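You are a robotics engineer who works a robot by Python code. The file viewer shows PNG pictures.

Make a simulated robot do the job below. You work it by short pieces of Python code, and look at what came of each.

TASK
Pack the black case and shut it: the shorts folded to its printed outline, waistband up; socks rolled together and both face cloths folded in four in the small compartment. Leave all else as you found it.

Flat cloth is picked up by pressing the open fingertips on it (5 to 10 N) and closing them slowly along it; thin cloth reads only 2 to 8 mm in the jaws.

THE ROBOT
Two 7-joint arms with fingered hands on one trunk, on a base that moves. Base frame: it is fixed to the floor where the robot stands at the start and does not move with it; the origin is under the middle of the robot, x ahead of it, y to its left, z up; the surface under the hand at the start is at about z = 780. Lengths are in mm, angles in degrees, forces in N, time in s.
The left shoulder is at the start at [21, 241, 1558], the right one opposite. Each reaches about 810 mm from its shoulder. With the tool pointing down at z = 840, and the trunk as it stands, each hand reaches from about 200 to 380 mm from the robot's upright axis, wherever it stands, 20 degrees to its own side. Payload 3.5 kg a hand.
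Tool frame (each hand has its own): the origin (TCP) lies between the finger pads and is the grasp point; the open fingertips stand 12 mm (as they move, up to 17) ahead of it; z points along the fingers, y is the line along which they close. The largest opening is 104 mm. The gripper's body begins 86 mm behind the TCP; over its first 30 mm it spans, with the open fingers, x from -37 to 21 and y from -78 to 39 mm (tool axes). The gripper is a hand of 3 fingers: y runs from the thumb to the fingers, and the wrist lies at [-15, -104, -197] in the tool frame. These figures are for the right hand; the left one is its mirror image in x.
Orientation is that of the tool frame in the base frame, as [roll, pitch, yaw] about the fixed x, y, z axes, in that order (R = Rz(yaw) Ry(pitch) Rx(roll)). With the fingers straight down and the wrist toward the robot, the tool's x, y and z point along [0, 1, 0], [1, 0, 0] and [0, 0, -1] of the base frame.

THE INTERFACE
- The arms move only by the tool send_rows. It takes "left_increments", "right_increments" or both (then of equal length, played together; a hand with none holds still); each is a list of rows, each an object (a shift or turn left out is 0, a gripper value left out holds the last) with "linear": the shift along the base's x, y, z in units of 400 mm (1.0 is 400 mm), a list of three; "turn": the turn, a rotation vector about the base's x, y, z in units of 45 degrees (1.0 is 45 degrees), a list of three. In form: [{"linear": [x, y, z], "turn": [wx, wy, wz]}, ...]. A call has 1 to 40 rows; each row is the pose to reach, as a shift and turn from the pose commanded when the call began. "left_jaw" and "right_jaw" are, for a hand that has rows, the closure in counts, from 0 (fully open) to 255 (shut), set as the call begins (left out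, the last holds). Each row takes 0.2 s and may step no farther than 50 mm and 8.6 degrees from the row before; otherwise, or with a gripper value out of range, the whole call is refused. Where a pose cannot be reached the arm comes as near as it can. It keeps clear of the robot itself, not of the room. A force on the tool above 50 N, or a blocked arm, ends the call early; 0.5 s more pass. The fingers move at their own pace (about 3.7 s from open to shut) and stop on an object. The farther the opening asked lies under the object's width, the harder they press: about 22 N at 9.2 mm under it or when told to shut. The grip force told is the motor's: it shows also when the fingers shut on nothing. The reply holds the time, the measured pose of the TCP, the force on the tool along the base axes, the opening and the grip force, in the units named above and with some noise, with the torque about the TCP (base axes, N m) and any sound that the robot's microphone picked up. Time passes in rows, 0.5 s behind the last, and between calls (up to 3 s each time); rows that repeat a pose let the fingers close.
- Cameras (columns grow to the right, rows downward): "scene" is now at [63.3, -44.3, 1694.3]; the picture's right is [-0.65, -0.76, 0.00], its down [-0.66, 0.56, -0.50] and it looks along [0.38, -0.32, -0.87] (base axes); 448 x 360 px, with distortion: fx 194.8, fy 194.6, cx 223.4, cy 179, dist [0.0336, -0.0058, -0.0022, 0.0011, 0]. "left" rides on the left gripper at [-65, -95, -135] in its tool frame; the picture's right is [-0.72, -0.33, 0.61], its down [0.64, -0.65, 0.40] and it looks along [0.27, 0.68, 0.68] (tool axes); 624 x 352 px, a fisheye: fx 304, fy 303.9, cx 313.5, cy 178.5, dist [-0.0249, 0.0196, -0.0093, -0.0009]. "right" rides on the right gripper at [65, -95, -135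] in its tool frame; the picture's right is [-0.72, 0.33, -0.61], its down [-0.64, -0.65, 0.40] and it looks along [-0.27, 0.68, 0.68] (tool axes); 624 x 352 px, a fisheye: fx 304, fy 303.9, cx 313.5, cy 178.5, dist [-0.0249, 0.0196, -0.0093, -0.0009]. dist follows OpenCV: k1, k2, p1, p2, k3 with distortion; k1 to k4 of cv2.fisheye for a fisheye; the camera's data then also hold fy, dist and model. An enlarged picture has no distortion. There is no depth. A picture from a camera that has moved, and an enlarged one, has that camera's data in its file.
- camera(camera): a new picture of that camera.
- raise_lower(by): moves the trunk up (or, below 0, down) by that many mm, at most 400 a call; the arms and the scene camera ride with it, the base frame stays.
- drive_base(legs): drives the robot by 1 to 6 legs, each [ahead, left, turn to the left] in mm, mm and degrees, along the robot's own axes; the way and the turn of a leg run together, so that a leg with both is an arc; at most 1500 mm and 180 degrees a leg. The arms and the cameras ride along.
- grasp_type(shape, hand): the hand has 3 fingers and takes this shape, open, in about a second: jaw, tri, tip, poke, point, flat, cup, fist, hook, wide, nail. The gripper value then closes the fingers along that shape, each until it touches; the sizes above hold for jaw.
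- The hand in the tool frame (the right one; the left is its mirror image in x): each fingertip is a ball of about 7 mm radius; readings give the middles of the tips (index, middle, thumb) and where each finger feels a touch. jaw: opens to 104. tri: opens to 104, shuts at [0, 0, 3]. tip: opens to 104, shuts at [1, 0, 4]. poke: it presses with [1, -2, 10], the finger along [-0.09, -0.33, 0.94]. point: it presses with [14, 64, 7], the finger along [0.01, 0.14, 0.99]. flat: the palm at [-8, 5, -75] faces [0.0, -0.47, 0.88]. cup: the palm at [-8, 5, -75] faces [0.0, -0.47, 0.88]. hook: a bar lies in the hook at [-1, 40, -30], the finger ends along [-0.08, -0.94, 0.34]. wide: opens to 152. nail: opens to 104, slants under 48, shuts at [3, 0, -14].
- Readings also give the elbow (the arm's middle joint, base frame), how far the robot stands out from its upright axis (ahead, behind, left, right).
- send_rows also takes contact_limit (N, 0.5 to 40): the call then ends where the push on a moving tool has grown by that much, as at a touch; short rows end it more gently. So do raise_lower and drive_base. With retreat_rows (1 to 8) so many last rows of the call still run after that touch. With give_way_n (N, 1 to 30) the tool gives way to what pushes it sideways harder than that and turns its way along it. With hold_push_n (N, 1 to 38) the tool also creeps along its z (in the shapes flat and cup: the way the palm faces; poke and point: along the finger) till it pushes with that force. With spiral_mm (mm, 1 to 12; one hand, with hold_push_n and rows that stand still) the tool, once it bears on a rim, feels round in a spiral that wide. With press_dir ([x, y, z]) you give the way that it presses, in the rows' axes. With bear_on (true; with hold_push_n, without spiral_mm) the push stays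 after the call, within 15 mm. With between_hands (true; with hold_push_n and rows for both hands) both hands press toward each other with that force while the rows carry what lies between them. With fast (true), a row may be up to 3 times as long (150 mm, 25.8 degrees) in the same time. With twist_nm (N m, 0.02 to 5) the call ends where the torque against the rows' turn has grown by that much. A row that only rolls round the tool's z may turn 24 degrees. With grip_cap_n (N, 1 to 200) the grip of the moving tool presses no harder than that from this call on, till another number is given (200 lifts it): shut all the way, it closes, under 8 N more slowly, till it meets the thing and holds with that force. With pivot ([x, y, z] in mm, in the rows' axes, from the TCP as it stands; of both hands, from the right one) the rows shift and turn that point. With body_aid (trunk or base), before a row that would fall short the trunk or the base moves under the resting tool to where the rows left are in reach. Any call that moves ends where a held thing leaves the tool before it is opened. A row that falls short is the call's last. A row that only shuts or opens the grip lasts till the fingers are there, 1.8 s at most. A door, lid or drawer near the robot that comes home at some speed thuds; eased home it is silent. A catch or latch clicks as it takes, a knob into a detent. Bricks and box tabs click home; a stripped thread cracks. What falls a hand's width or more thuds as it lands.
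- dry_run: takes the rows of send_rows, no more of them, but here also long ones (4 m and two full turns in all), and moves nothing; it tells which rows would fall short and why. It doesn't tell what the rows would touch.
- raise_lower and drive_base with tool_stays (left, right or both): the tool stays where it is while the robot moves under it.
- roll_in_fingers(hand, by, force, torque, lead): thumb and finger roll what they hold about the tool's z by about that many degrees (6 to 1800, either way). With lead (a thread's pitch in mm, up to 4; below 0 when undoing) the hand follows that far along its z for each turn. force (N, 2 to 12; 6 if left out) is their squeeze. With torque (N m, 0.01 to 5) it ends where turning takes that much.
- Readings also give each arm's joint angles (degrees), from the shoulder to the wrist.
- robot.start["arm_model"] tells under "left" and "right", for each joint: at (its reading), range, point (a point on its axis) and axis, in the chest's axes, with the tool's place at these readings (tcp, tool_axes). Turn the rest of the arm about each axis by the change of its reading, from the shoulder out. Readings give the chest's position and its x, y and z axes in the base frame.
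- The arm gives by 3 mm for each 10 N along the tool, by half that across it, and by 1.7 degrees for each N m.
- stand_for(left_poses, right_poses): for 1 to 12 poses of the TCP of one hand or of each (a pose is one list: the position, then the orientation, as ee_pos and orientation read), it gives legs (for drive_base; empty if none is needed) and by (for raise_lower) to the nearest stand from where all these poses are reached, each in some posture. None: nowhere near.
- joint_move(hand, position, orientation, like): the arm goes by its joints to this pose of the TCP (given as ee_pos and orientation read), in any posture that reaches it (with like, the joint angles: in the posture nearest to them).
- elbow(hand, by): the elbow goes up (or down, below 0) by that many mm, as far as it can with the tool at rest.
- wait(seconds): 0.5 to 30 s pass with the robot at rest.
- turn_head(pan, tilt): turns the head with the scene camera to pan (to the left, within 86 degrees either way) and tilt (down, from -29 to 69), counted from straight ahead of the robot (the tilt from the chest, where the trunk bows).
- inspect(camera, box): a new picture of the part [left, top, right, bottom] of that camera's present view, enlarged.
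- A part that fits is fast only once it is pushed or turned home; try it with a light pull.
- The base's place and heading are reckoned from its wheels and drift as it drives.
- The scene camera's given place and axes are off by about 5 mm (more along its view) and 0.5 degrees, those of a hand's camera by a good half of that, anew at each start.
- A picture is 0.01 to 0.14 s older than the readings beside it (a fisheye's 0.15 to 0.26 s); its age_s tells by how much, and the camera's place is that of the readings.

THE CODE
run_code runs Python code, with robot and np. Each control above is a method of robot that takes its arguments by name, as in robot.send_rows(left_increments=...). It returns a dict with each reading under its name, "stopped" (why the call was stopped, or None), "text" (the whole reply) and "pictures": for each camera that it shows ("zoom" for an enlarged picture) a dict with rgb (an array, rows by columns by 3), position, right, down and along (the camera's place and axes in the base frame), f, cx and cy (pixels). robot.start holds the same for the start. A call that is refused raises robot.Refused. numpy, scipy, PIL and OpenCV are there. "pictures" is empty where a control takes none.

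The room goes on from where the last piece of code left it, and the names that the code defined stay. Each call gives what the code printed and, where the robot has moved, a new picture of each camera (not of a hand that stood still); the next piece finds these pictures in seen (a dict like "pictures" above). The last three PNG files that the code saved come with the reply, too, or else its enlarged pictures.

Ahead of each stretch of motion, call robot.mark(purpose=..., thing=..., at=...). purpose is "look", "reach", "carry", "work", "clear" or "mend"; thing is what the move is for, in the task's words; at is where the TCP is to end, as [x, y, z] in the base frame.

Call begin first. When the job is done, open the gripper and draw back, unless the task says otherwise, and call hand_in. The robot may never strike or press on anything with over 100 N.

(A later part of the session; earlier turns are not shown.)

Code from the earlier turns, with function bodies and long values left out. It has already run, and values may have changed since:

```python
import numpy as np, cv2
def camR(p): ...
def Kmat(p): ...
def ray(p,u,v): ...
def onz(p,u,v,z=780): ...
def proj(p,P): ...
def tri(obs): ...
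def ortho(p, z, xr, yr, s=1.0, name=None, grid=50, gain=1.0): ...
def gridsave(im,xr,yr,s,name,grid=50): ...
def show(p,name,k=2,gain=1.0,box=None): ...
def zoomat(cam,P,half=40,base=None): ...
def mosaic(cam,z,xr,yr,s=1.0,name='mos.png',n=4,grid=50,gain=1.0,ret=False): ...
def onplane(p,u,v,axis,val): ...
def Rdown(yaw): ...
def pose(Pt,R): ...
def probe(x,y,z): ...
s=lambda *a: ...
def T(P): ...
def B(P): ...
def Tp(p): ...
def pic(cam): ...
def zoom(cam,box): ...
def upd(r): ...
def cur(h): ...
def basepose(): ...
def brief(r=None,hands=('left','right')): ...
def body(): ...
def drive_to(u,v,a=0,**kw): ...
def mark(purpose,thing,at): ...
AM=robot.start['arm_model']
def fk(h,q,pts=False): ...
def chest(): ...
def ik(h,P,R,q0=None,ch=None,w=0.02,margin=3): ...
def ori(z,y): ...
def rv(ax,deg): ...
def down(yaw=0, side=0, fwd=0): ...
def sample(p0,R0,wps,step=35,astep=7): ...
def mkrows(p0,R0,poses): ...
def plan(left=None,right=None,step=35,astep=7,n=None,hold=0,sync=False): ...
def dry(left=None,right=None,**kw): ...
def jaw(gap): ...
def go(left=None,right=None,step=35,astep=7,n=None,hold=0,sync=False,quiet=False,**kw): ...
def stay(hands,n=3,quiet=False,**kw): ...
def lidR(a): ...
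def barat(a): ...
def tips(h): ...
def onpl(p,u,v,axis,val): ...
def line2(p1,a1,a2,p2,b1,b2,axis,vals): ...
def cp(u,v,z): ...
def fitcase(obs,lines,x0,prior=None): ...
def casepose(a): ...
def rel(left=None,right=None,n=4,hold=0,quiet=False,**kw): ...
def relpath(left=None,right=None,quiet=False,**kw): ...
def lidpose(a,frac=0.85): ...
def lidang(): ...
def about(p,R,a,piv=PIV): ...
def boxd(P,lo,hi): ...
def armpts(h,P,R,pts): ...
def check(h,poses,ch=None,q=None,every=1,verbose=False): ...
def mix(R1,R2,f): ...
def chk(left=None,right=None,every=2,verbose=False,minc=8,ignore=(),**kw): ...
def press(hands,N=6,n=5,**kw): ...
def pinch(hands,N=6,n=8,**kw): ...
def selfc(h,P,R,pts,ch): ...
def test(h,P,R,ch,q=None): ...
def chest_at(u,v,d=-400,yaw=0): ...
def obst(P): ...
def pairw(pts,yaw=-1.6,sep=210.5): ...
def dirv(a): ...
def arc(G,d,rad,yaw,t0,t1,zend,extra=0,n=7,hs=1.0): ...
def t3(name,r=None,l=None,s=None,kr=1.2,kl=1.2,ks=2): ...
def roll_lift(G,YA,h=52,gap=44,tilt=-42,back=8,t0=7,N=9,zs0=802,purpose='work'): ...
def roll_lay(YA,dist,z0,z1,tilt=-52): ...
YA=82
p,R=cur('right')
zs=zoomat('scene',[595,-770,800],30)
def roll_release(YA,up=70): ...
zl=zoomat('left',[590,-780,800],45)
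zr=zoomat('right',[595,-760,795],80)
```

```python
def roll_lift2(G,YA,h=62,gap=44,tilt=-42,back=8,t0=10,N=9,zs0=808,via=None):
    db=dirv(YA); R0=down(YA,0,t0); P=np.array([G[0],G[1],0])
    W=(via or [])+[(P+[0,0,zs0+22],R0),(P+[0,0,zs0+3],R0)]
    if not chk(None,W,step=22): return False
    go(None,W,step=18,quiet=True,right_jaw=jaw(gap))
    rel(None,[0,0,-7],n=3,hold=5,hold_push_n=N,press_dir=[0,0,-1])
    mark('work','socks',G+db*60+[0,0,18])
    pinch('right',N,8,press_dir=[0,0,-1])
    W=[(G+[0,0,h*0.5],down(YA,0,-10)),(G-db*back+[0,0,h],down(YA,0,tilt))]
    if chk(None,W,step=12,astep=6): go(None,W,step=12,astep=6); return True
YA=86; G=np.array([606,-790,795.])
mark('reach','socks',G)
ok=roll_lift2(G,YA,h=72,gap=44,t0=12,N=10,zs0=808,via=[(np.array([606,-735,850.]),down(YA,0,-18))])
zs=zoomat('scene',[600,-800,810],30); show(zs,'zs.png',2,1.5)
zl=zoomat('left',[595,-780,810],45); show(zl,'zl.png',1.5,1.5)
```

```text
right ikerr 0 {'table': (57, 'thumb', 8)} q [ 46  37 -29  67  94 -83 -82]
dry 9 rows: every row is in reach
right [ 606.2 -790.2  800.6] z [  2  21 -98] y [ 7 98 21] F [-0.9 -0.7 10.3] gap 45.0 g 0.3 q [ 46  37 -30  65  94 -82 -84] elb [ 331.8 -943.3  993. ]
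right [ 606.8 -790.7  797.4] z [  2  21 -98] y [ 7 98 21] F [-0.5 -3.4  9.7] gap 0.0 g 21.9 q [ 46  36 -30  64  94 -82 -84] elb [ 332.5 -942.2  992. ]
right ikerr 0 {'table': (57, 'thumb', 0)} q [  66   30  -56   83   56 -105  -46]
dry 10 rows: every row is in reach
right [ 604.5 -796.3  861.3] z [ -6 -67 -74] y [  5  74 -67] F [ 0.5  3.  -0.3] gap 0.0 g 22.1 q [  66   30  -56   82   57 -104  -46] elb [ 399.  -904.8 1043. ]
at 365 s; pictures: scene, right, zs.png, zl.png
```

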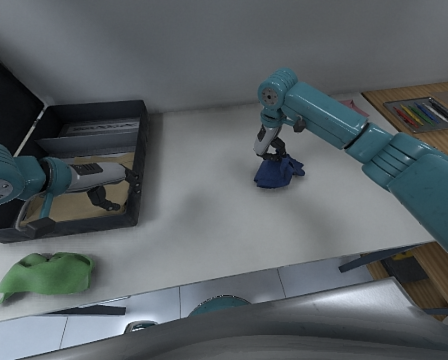

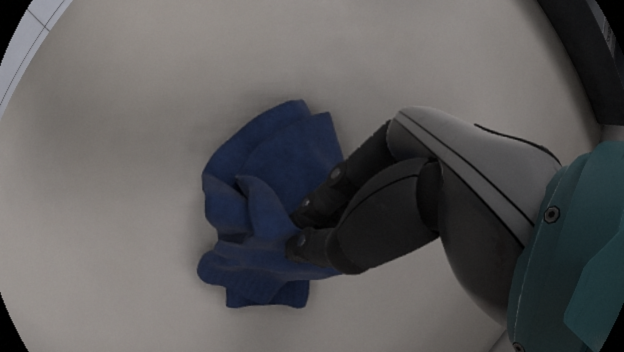

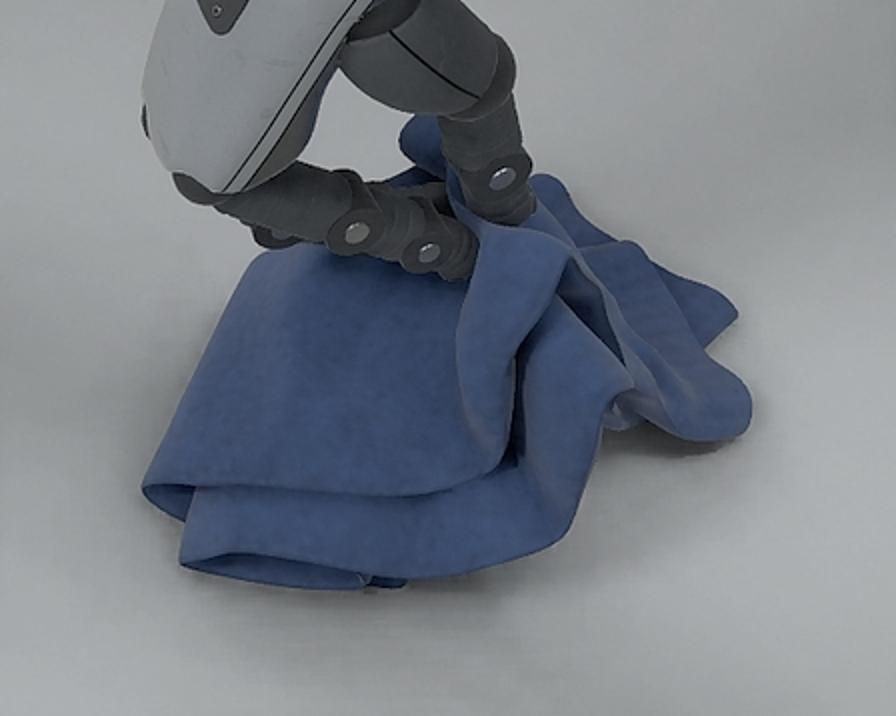

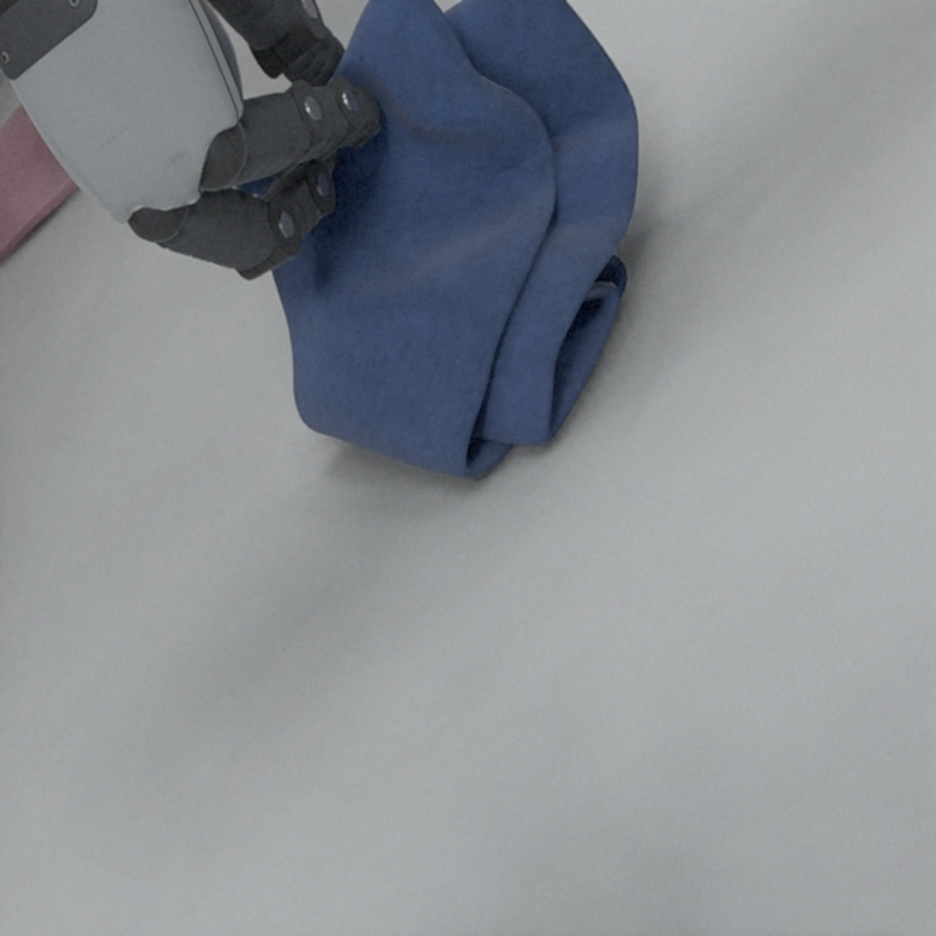

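```python
for nm,a,b in (('top near corner',(145,488),(468,470)),('low near corner',(180,565),(548,443)),('core front',(402,582),(622,262)),('far corner',(252,258),(303,420))):
    print(nm,tri([(zs,a[0]/2,a[1]/2),(zl,b[0]/1.5,b[1]/1.5)]))
for nm,a in (('cuff1',(748,420)),('cuff2',(737,315)),('cuff3',(545,178))): print(nm,onz(zs,a[0]/2,a[1]/2,785))
zr=zoomat('right',[600,-790,810],110); show(zr,'zr.png',1.5,1.5)
```

```text
top near corner (array([ 584. , -711.5,  791.7]), [0.5, 0.5])
low near corner (array([ 561.4, -715.7,  785.9]), [0.4, 0.4])
core front (array([ 541.1, -770.2,  793.3]), [0.3, 0.3])
far corner (array([ 649.1, -761. ,  801.5]), [1.7, 1.7])
cuff1 [ 580.1 -889.   785. ]
cuff2 [ 616.8 -901.9  785. ]
cuff3 [ 678.5 -866.3  785. ]
at 365 s; pictures: zr.png
```

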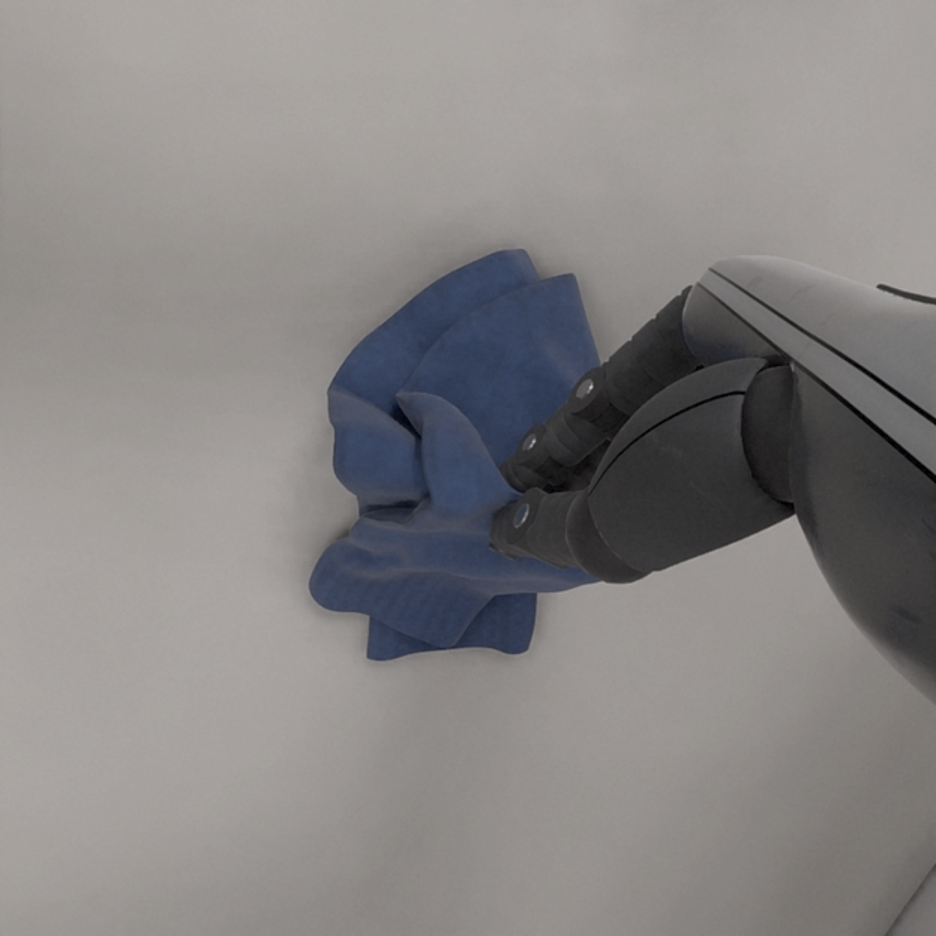

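```python
mark('mend','socks',[606,-800,803])
W=[(np.array([606,-799,835.]),down(86,0,-25)),(np.array([606,-802,804.]),down(86,0,-5))]
if chk(None,W,step=12,astep=6):
    go(None,W,step=12,astep=6,quiet=True)
    rel(None,[0,0,0],n=1,hold=4,right_jaw=jaw(40),quiet=True)
    W=[(np.array([606,-800,830.]),down(86,0,-5)),(np.array([606,-760,868.]),down(78,0,-10))]
    go(None,W,step=16,astep=6,right_jaw=jaw(70))
mosaic('scene',790,(450,750),(-1000,-650),2.5,'mos.png',gain=1.4,grid=50)
zl=zoomat('left',[590,-780,800],45); show(zl,'zl.png',1.5,1.5)
zr=zoomat('right',[595,-770,795],90); show(zr,'zr.png',1.5,1.5)
```

```text
right ikerr 0 {'table': (58, 'knuckle', 6)} q [ 50  38 -37  74  81 -83 -70]
dry 7 rows: every row is in reach
right [ 605.6 -758.8  864.4] z [ -4 -17 -98] y [ 20  96 -18] F [ 0.1  0.1 -0.8] gap 68.8 g 0.1 q [ 55  37 -40  87  74 -87 -46] elb [ 358.  -941.6 1019. ]
at 371 s; pictures: scene, right, mos.png, zl.png, zr.png
```

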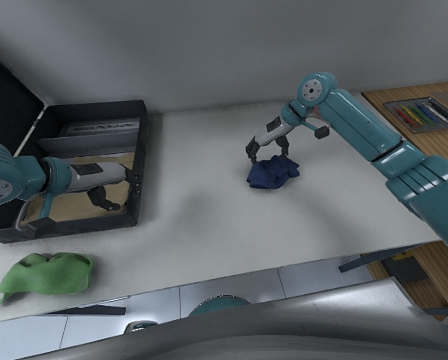

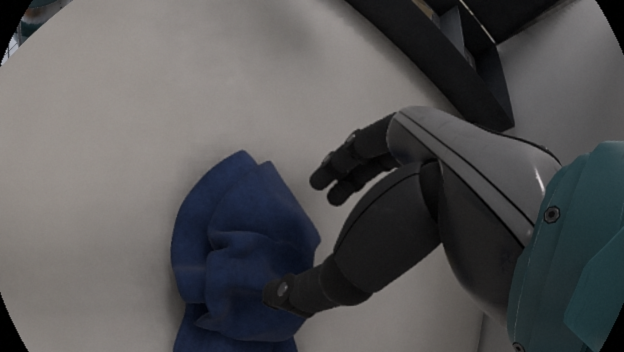

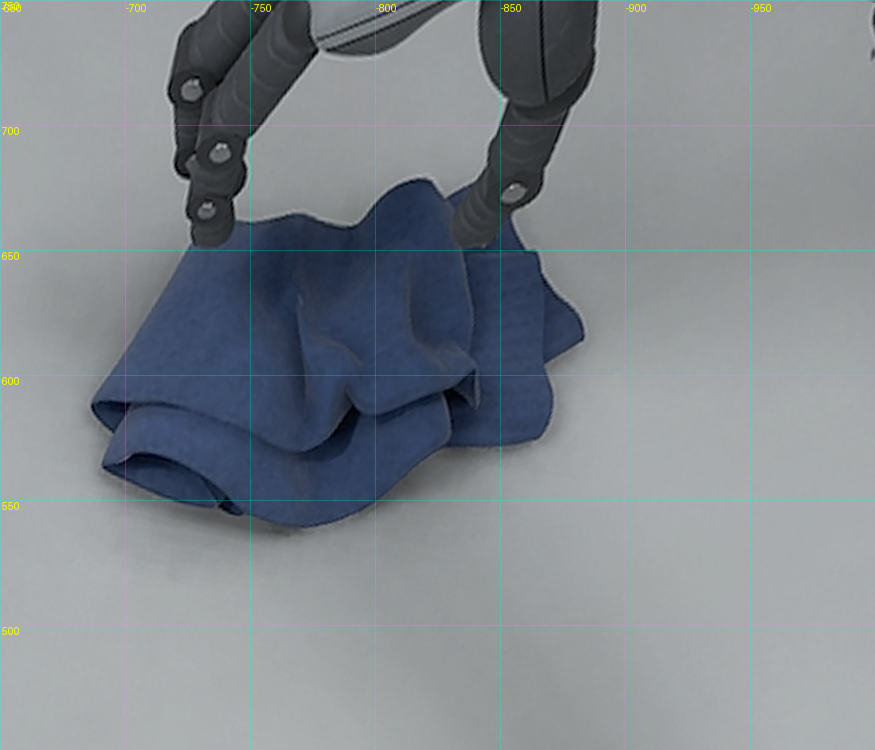

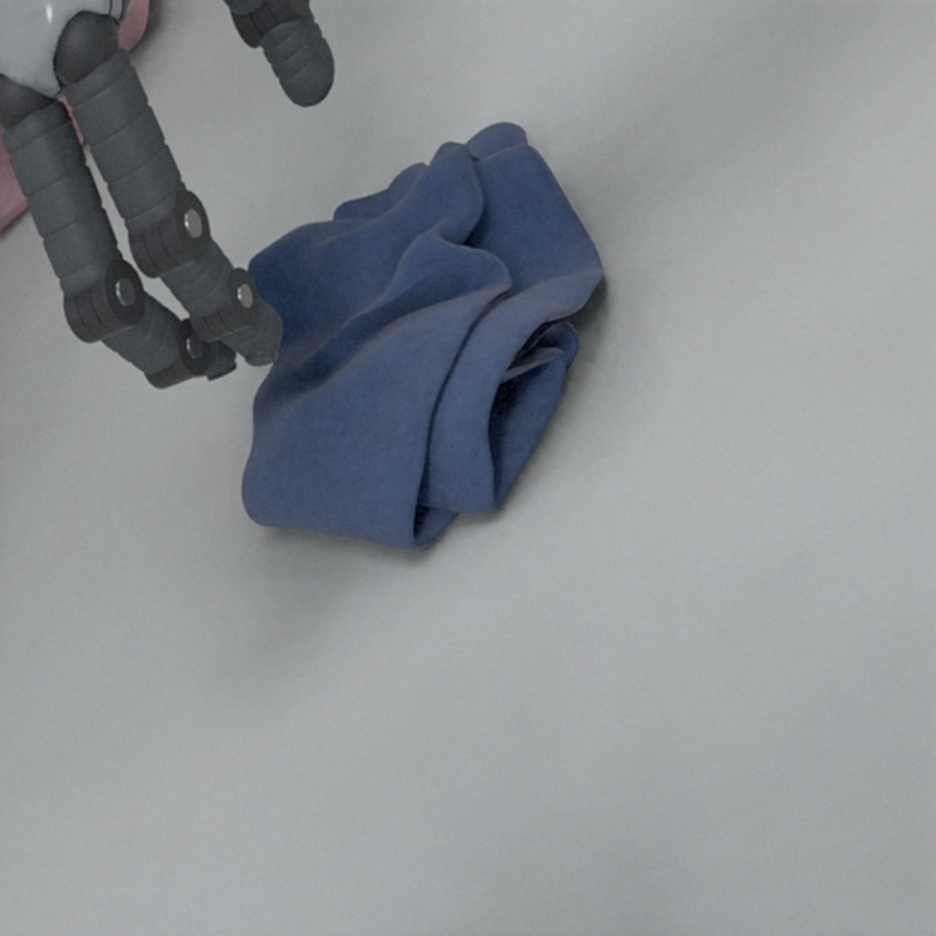

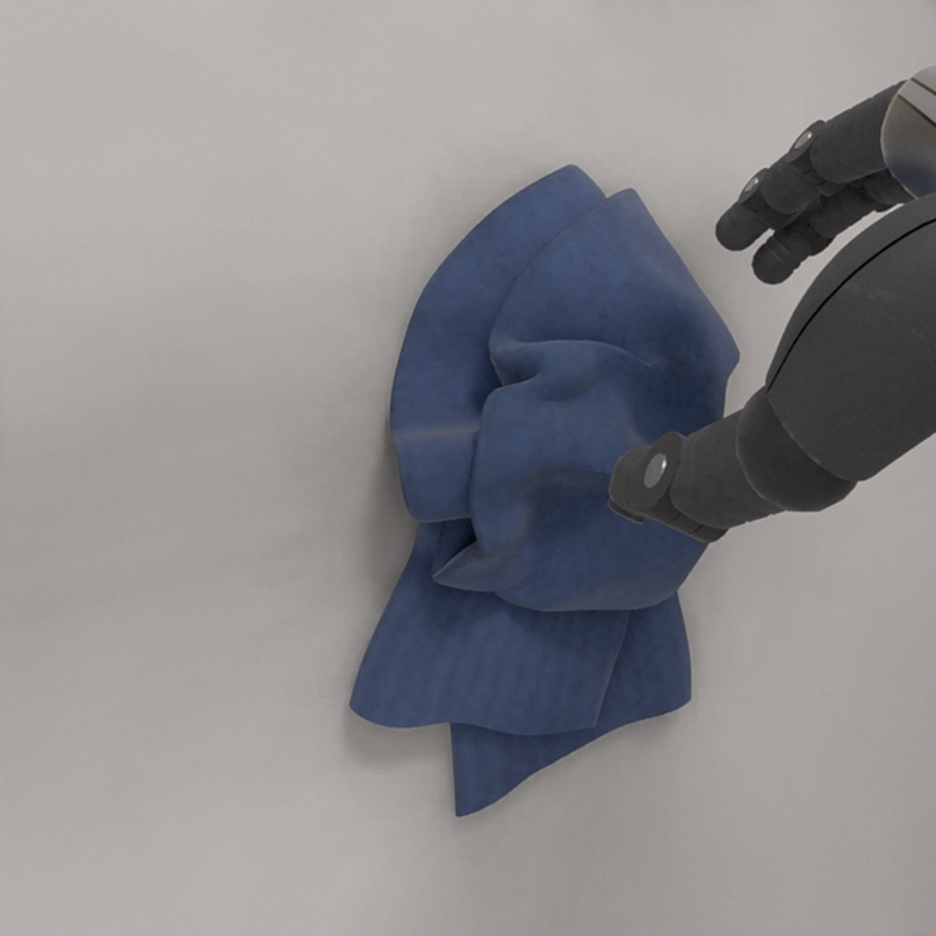

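```python
YA=78; G=np.array([597,-754,795.])
mark('reach','socks',G)
ok=roll_lift2(G,YA,h=62,gap=46,t0=10,N=10,zs0=808)
zs=zoomat('scene',[600,-780,810],30); show(zs,'zs.png',2,1.5)
zl=zoomat('left',[595,-760,810],45); show(zl,'zl.png',1.5,1.5)
```

```text
right ikerr 0 {'table': (59, 'thumb', 3)} q [ 40  38 -29  82  88 -74 -66]
dry 4 rows: every row is in reach
right [ 597.9 -754.1  804.1] z [  4  16 -99] y [21 96 17] F [-0.6 -0.7 10.4] gap 45.9 g 0.1 q [ 40  38 -30  81  88 -73 -66] elb [ 309.3 -948.4  978. ]
right [ 598.1 -754.2  802.7] z [  4  17 -98] y [21 96 18] F [-0.2 -0.6 10. ] gap 0.0 g 22.3 q [ 40  38 -30  80  88 -73 -67] elb [ 309.1 -947.4  978. ]
right ikerr 0 {} q [  65   26  -56   82   55 -105  -35]
dry 9 rows: every row is in reach
right [ 594.4 -762.1  852. ] z [-14 -66 -74] y [ 15  73 -67] F [-0.3  2.2 -0.5] gap 0.0 g 21.9 q [  65   26  -57   82   55 -105  -35] elb [ 403.8 -885.2 1034. ]
at 381 s; pictures: scene, right, zs.png, zl.png
```

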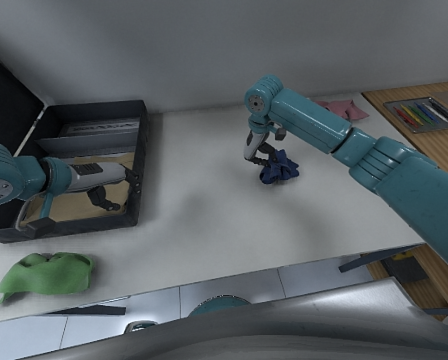

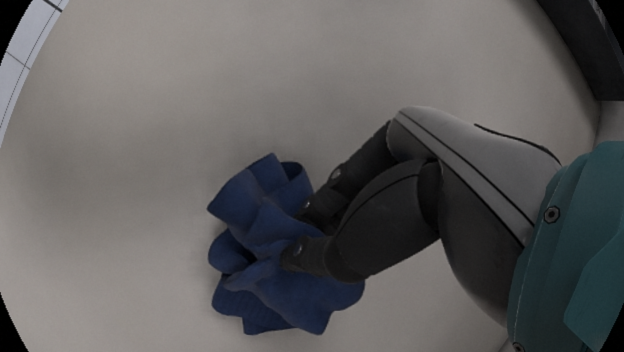

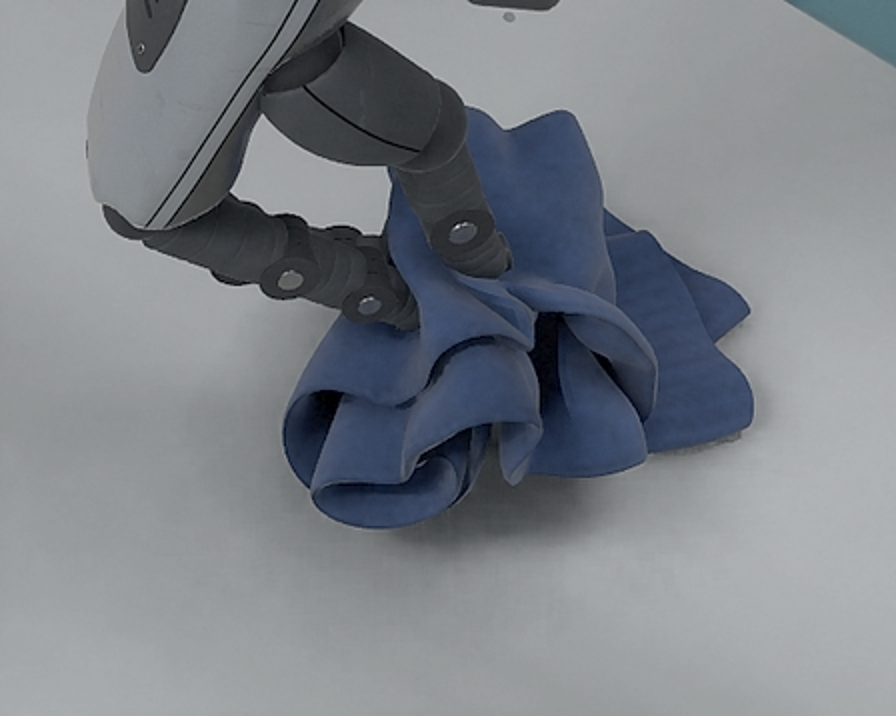

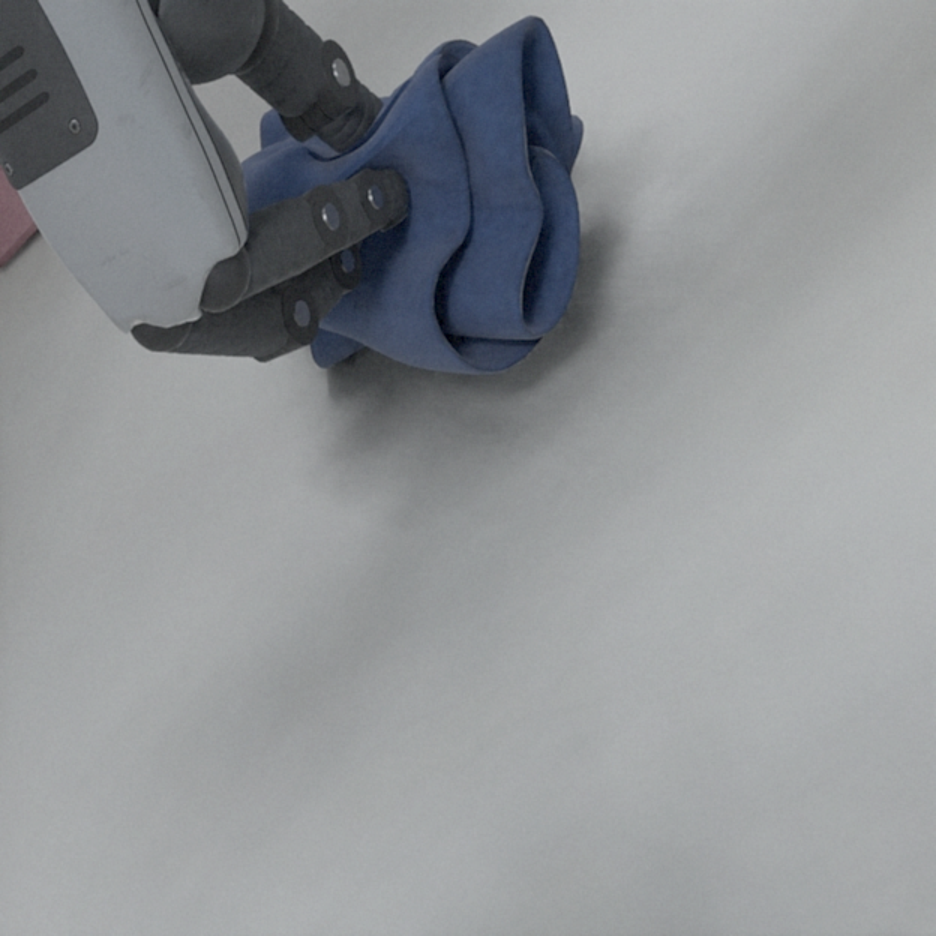

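```python
p,R=cur('right'); YA=86; mark('work','socks',[p[0]+6,p[1]+85,822])
roll_lay(YA,85,842,822)
zs=zoomat('scene',[600,-740,800],30); show(zs,'zs.png',2,1.5)
zl=zoomat('left',[595,-720,800],50); show(zl,'zl.png',1.5,1.5)
```

```text
right ikerr 0 {'table': (37, 'knuckle', 11)} q [  68    9  -67   67   47 -104  -36]
dry 12 rows: every row is in reach
right [ 600.  -676.7  822.1] z [ -5 -76 -64] y [  5  64 -76] F [ 0.2  3.1 -0.3] gap 0.0 g 21.8 q [  69    9  -70   68   51 -102  -35] elb [ 429.5 -798.5 1038. ]
at 384 s; pictures: scene, right, zs.png, zl.png
```

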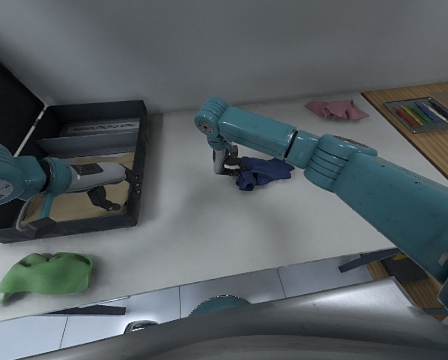

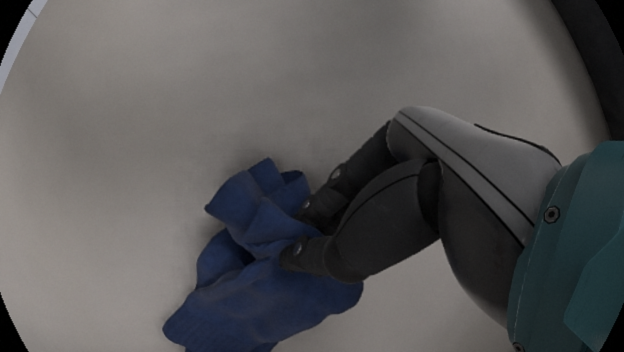

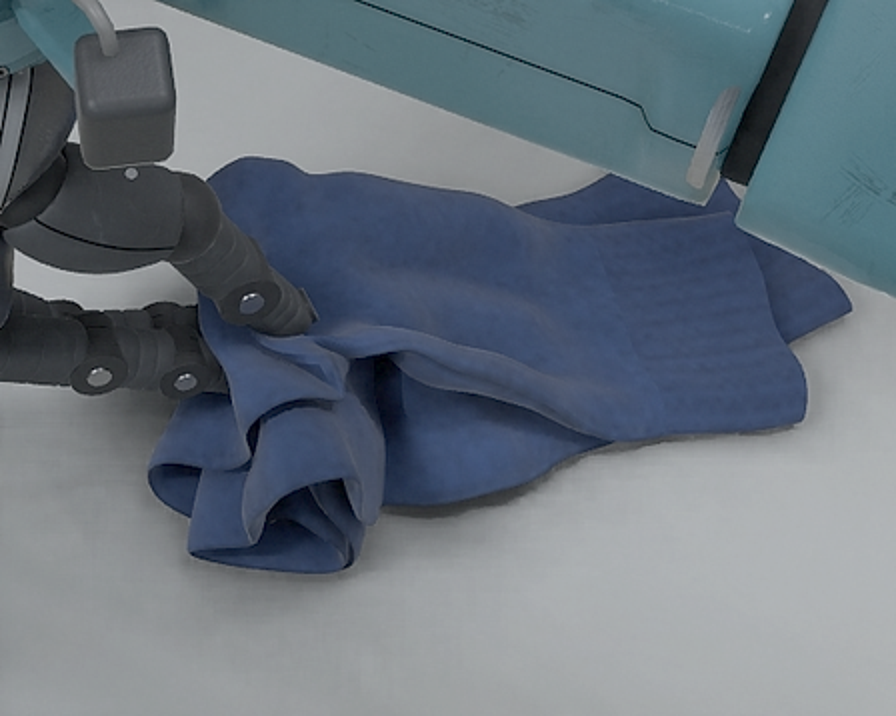

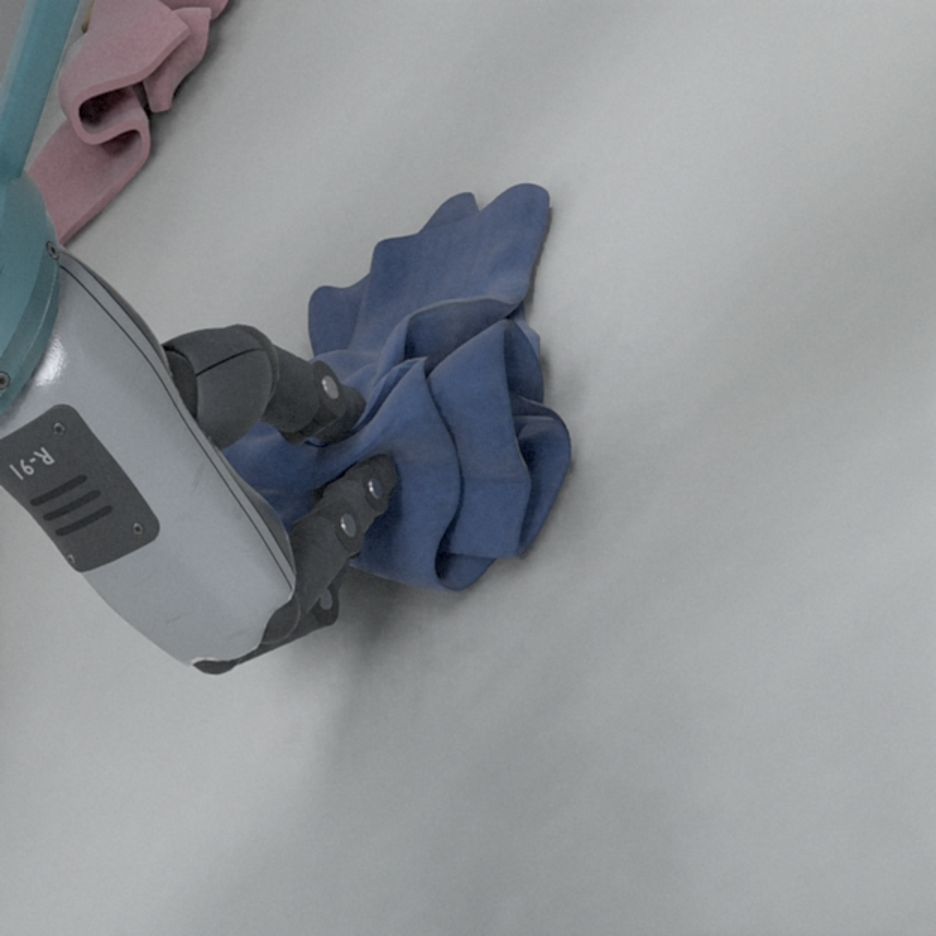

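```python
print(AM['right']['range'])
YA=88
W1=[(np.array([600,-690,880.]),down(YA,0,-50)),(np.array([600,-705,985.]),down(YA,0,-50))]
W2=[(np.array([600,-740,950.]),down(YA,0,-50)),(np.array([600,-795,885.]),down(YA,0,-50)),(np.array([600,-835,826.]),down(YA,0,-50))]
if chk(None,W1+W2,step=20):
    mark('work','socks',[600,-835,826])
    go(None,W1,step=20,hold=2)
zs=zoomat('scene',[600,-730,900],50); show(zs,'zs.png',2,1.5)
pl=pic('left'); show(pl,'l.png',1.6,1.4)
```

```text
[[-66.0, 170.0], [-23.0, 147.0], [-147.0, 147.0], [2.0, 144.0], [-164.0, 164.0], [-115.0, 115.0], [-172.0, 172.0]]
right ikerr 0 {'table': (41, 'knuckle', 18)} q [ 75  35 -80  81  63 -92 -43]
dry 19 rows: every row is in reach
right [ 600.  -705.8  984.5] z [ -3 -77 -64] y [  2  64 -77] F [ 0.5  2.6 -1. ] gap 0.0 g 22.0 q [ 100   19  -89   80   85 -103  -29] elb [ 455.  -848.2 1183. ]
at 387 s; pictures: scene, right, zs.png, l.png
```

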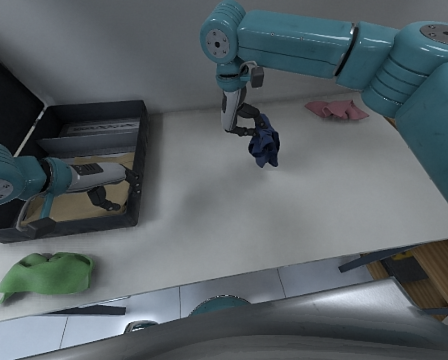

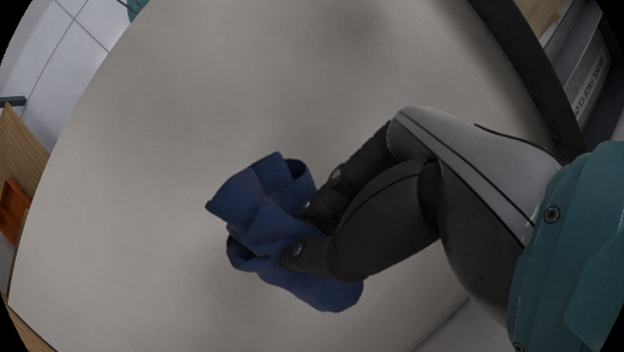

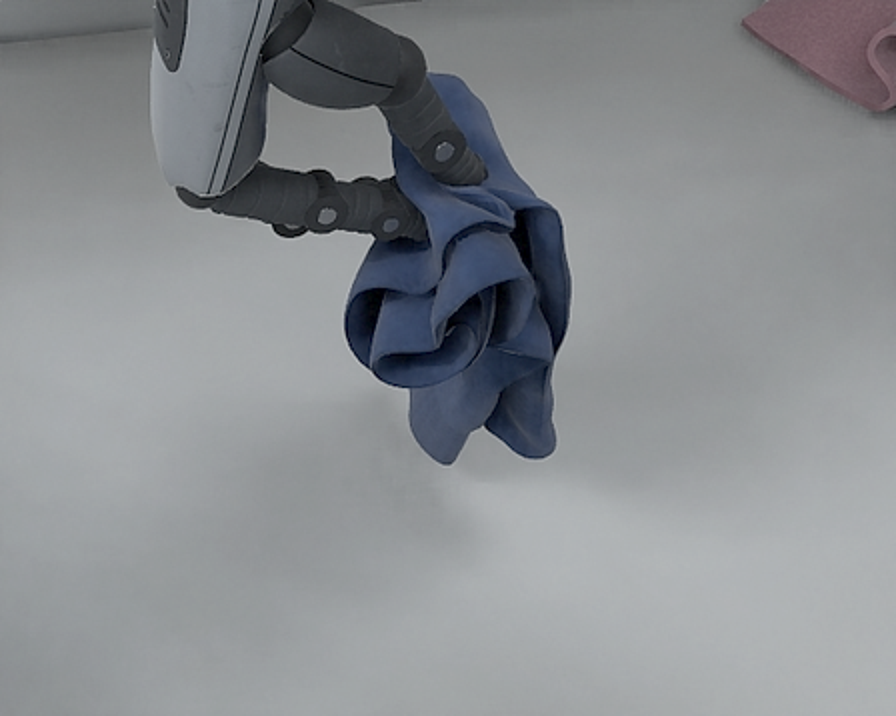

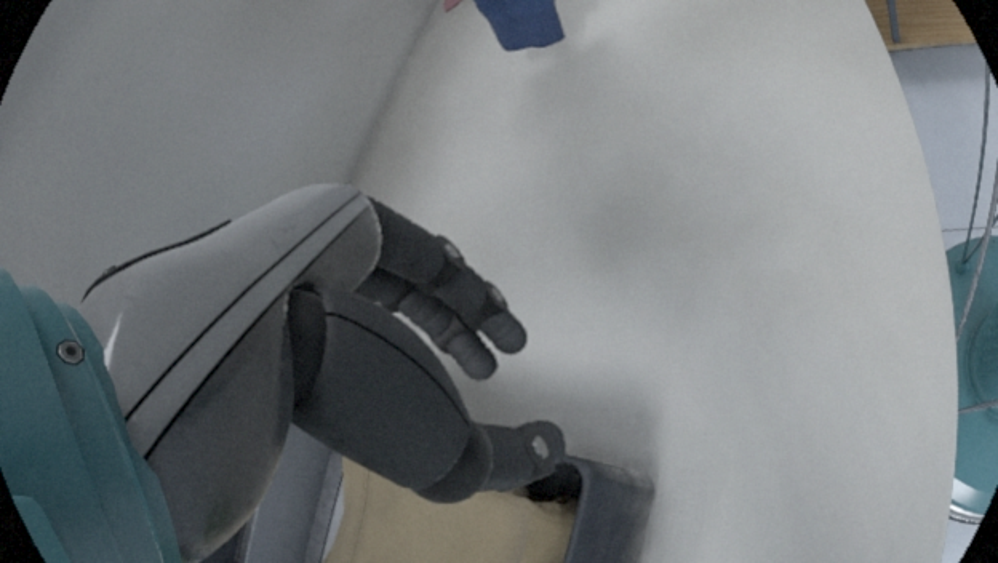

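```python
X,e=tri([(zs,450/2,462/2),(pl,563/1.6,37/1.6)]); print(X,e)
zc=984.5-(X[2]-783); print('touch at',zc)
W2=[(np.array([600,-712,zc+4]),down(YA,0,-50)),(np.array([600,-752,zc-26]),down(YA,0,-50)),(np.array([600,-805,880.]),down(YA,0,-50)),(np.array([600,-845,828.]),down(YA,0,-50))]
if 930<zc<985 and chk(None,W2,step=14):
    go(None,W2,step=14)
zs=zoomat('scene',[600,-810,800],32); show(zs,'zs.png',2,1.5)
zl=zoomat('left',[595,-810,800],40); show(zl,'zl.png',1.5,1.5)
```

```text
[ 619.8 -750.4  806.9] [1.8, 1.8]
touch at 960.6356850683676
right ikerr 0 {'table': (43, 'knuckle', 15)} q [ 86  37 -97  81  73 -84 -41]
dry 16 rows: every row is in reach
right [ 600.5 -845.2  828.1] z [ -2 -77 -64] y [  2  64 -77] F [0.5 3.5 0.2] gap 0.0 g 22.2 q [ 85  37 -96  81  72 -84 -41] elb [ 411.4 -932.7 1114. ]
at 392 s; pictures: scene, right, zs.png, zl.png
```

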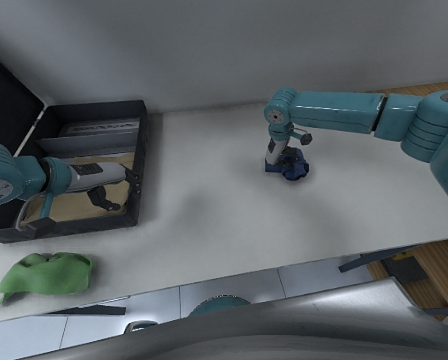

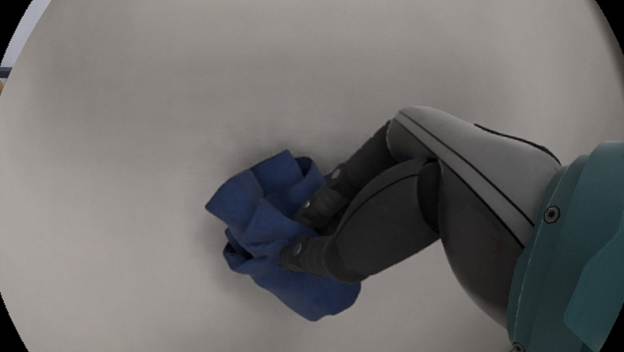

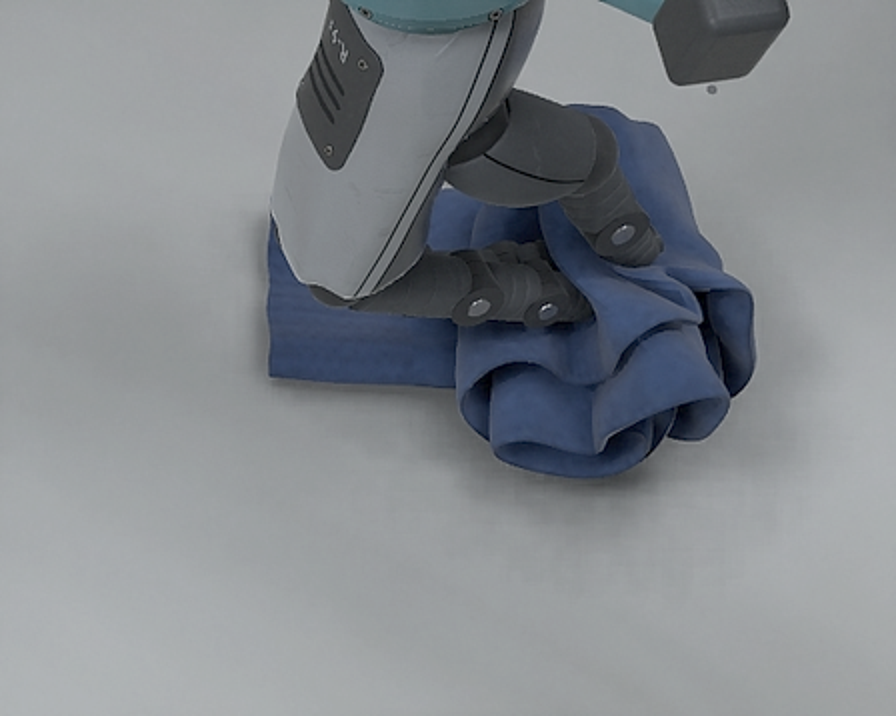

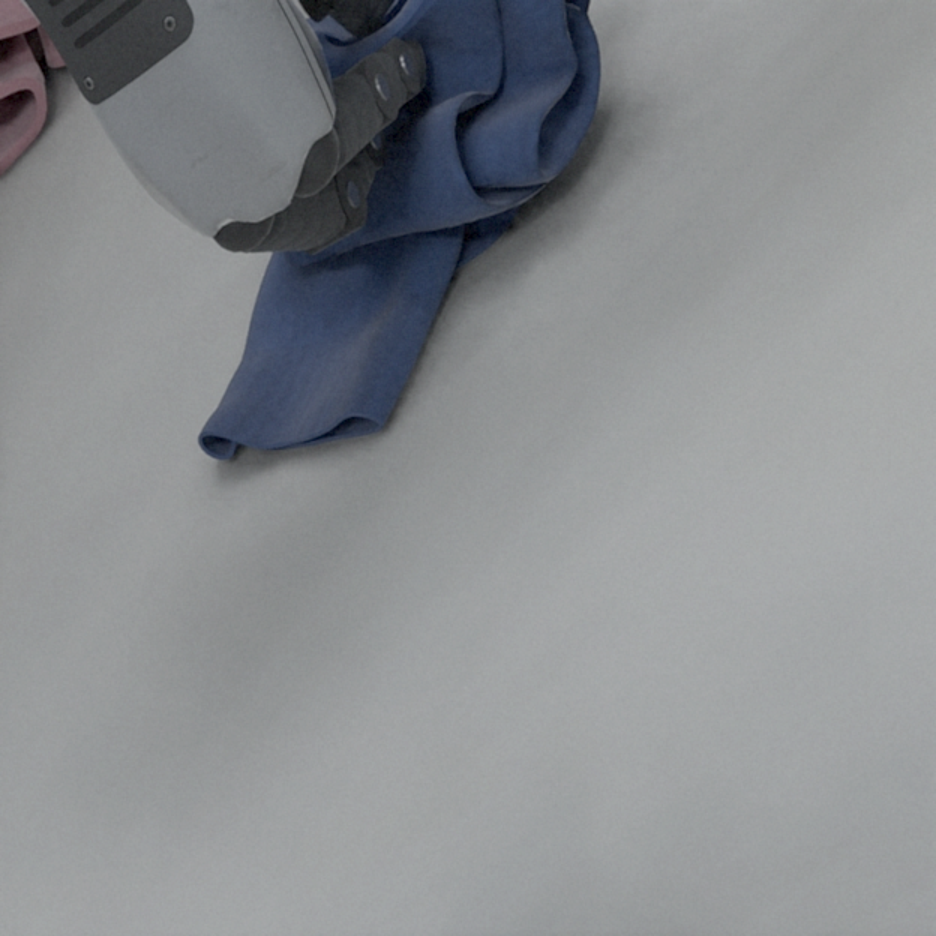

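```python
p,R=cur('right'); db=dirv(YA)
mark('clear','socks',p+db*40+[0,0,55])
rel(None,[0,0,-5],n=2,quiet=True)
rel(None,[0,0,3],n=2,hold=3,right_jaw=jaw(22),quiet=True)
p,R=cur('right')
W=[(p+db*22+[0,0,16],R),(p+db*40+[0,0,55],down(YA,0,-20))]
if chk(None,W,step=14,astep=6,minc=0): go(None,W,step=14,astep=6,right_jaw=jaw(30))
mosaic('scene',790,(480,730),(-980,-700),3,'mos.png',gain=1.4,grid=50)
zl=zoomat('left',[595,-820,800],40); show(zl,'zl.png',1.5,1.5)
zr=zoomat('right',[600,-830,800],90); show(zr,'zr.png',1.5,1.5)
```

```text
right ikerr 0 {'table': (49, 'knuckle', 0)} q [ 84  48 -82  86  94 -76 -53]
dry 7 rows: every row is in reach
right [ 601.8 -804.8  881.8] z [ -1 -34 -94] y [  3  94 -34] F [ 0.5  0.6 -0.8] gap 31.0 g 0.2 q [ 84  48 -82  86  94 -76 -53] elb [ 376.7 -979.4 1125. ]
at 396 s; pictures: scene, right, mos.png, zl.png, zr.png
```

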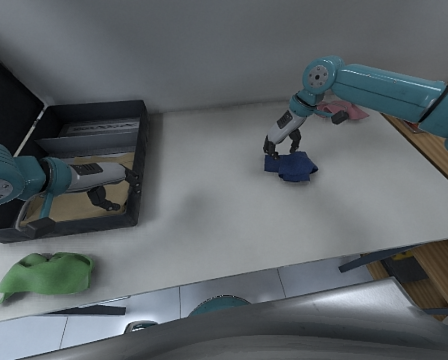

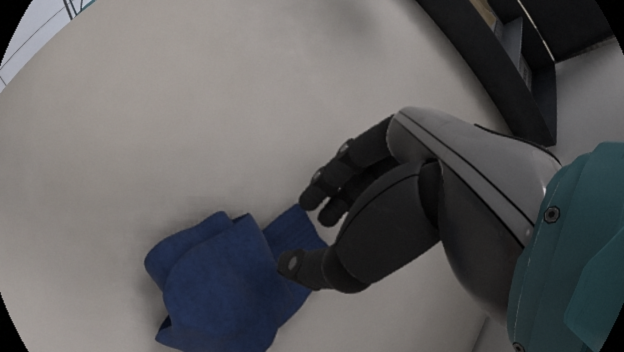

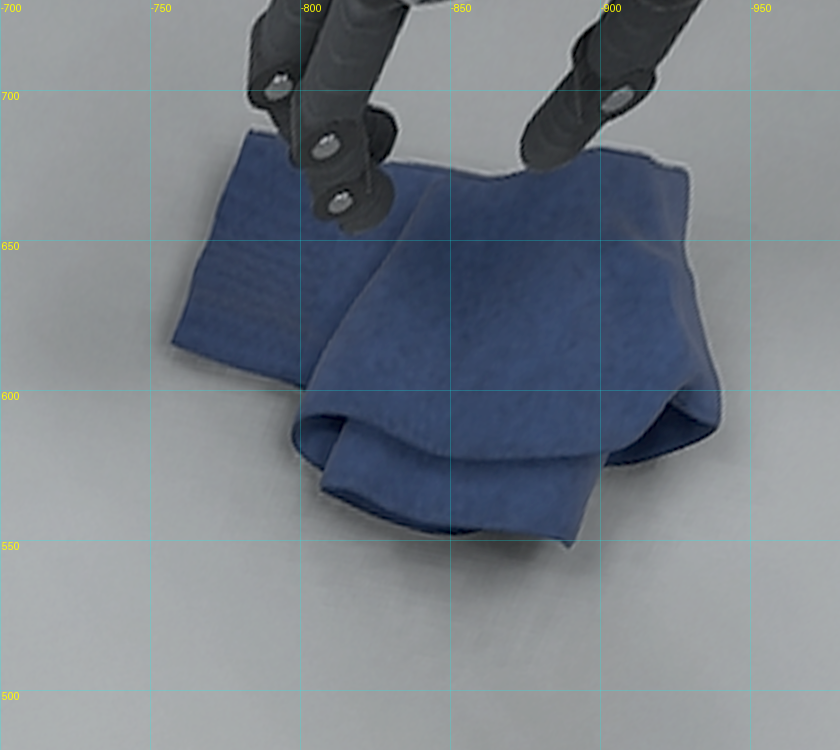

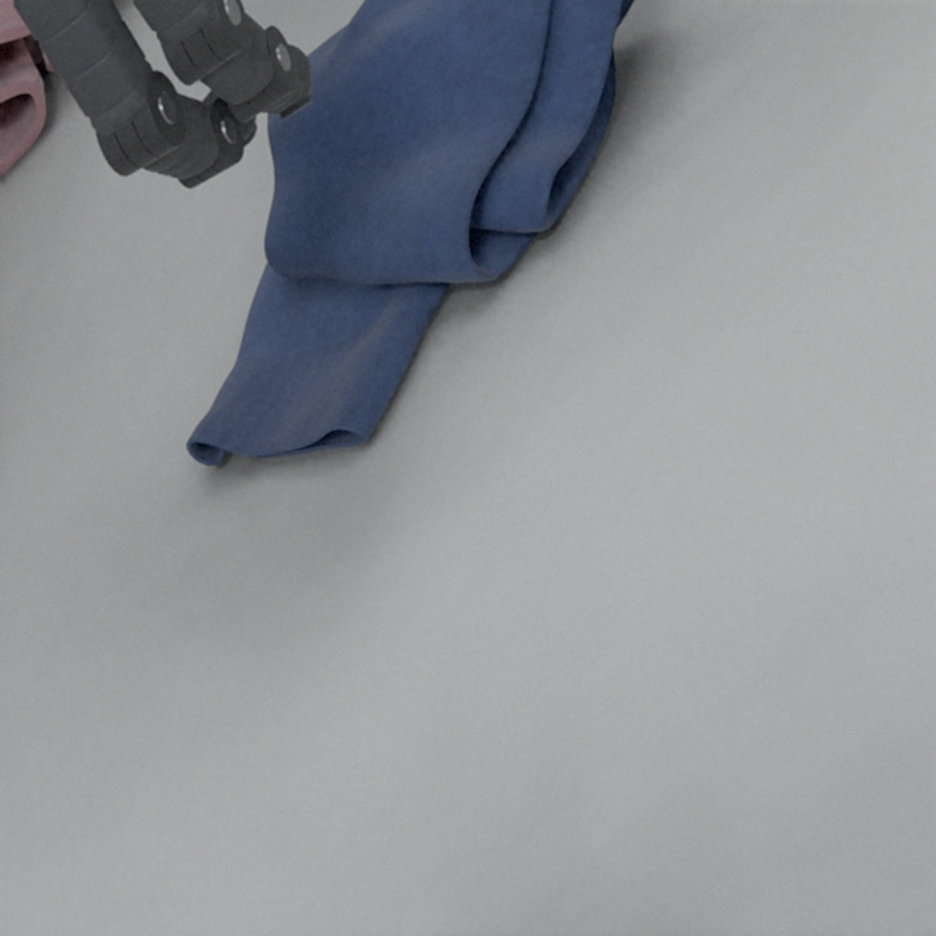

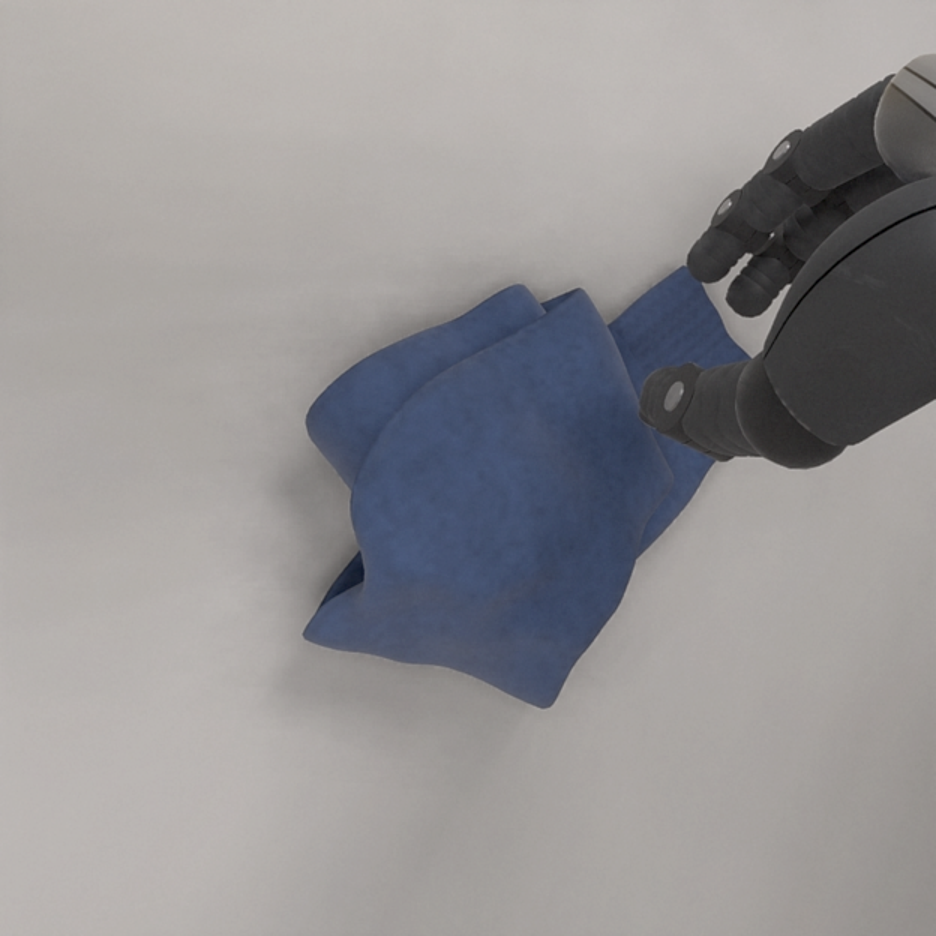

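```python
zs=zoomat('scene',[600,-860,800],20); show(zs,'zs.png',2.2,1.8)
zl=zoomat('left',[590,-850,800],30); show(zl,'zl.png',1.5,1.8)
zr=zoomat('right',[600,-850,800],70); show(zr,'zr.png',1.5,1.8)
```

```text
at 396 s; pictures: zs.png, zl.png, zr.png
```

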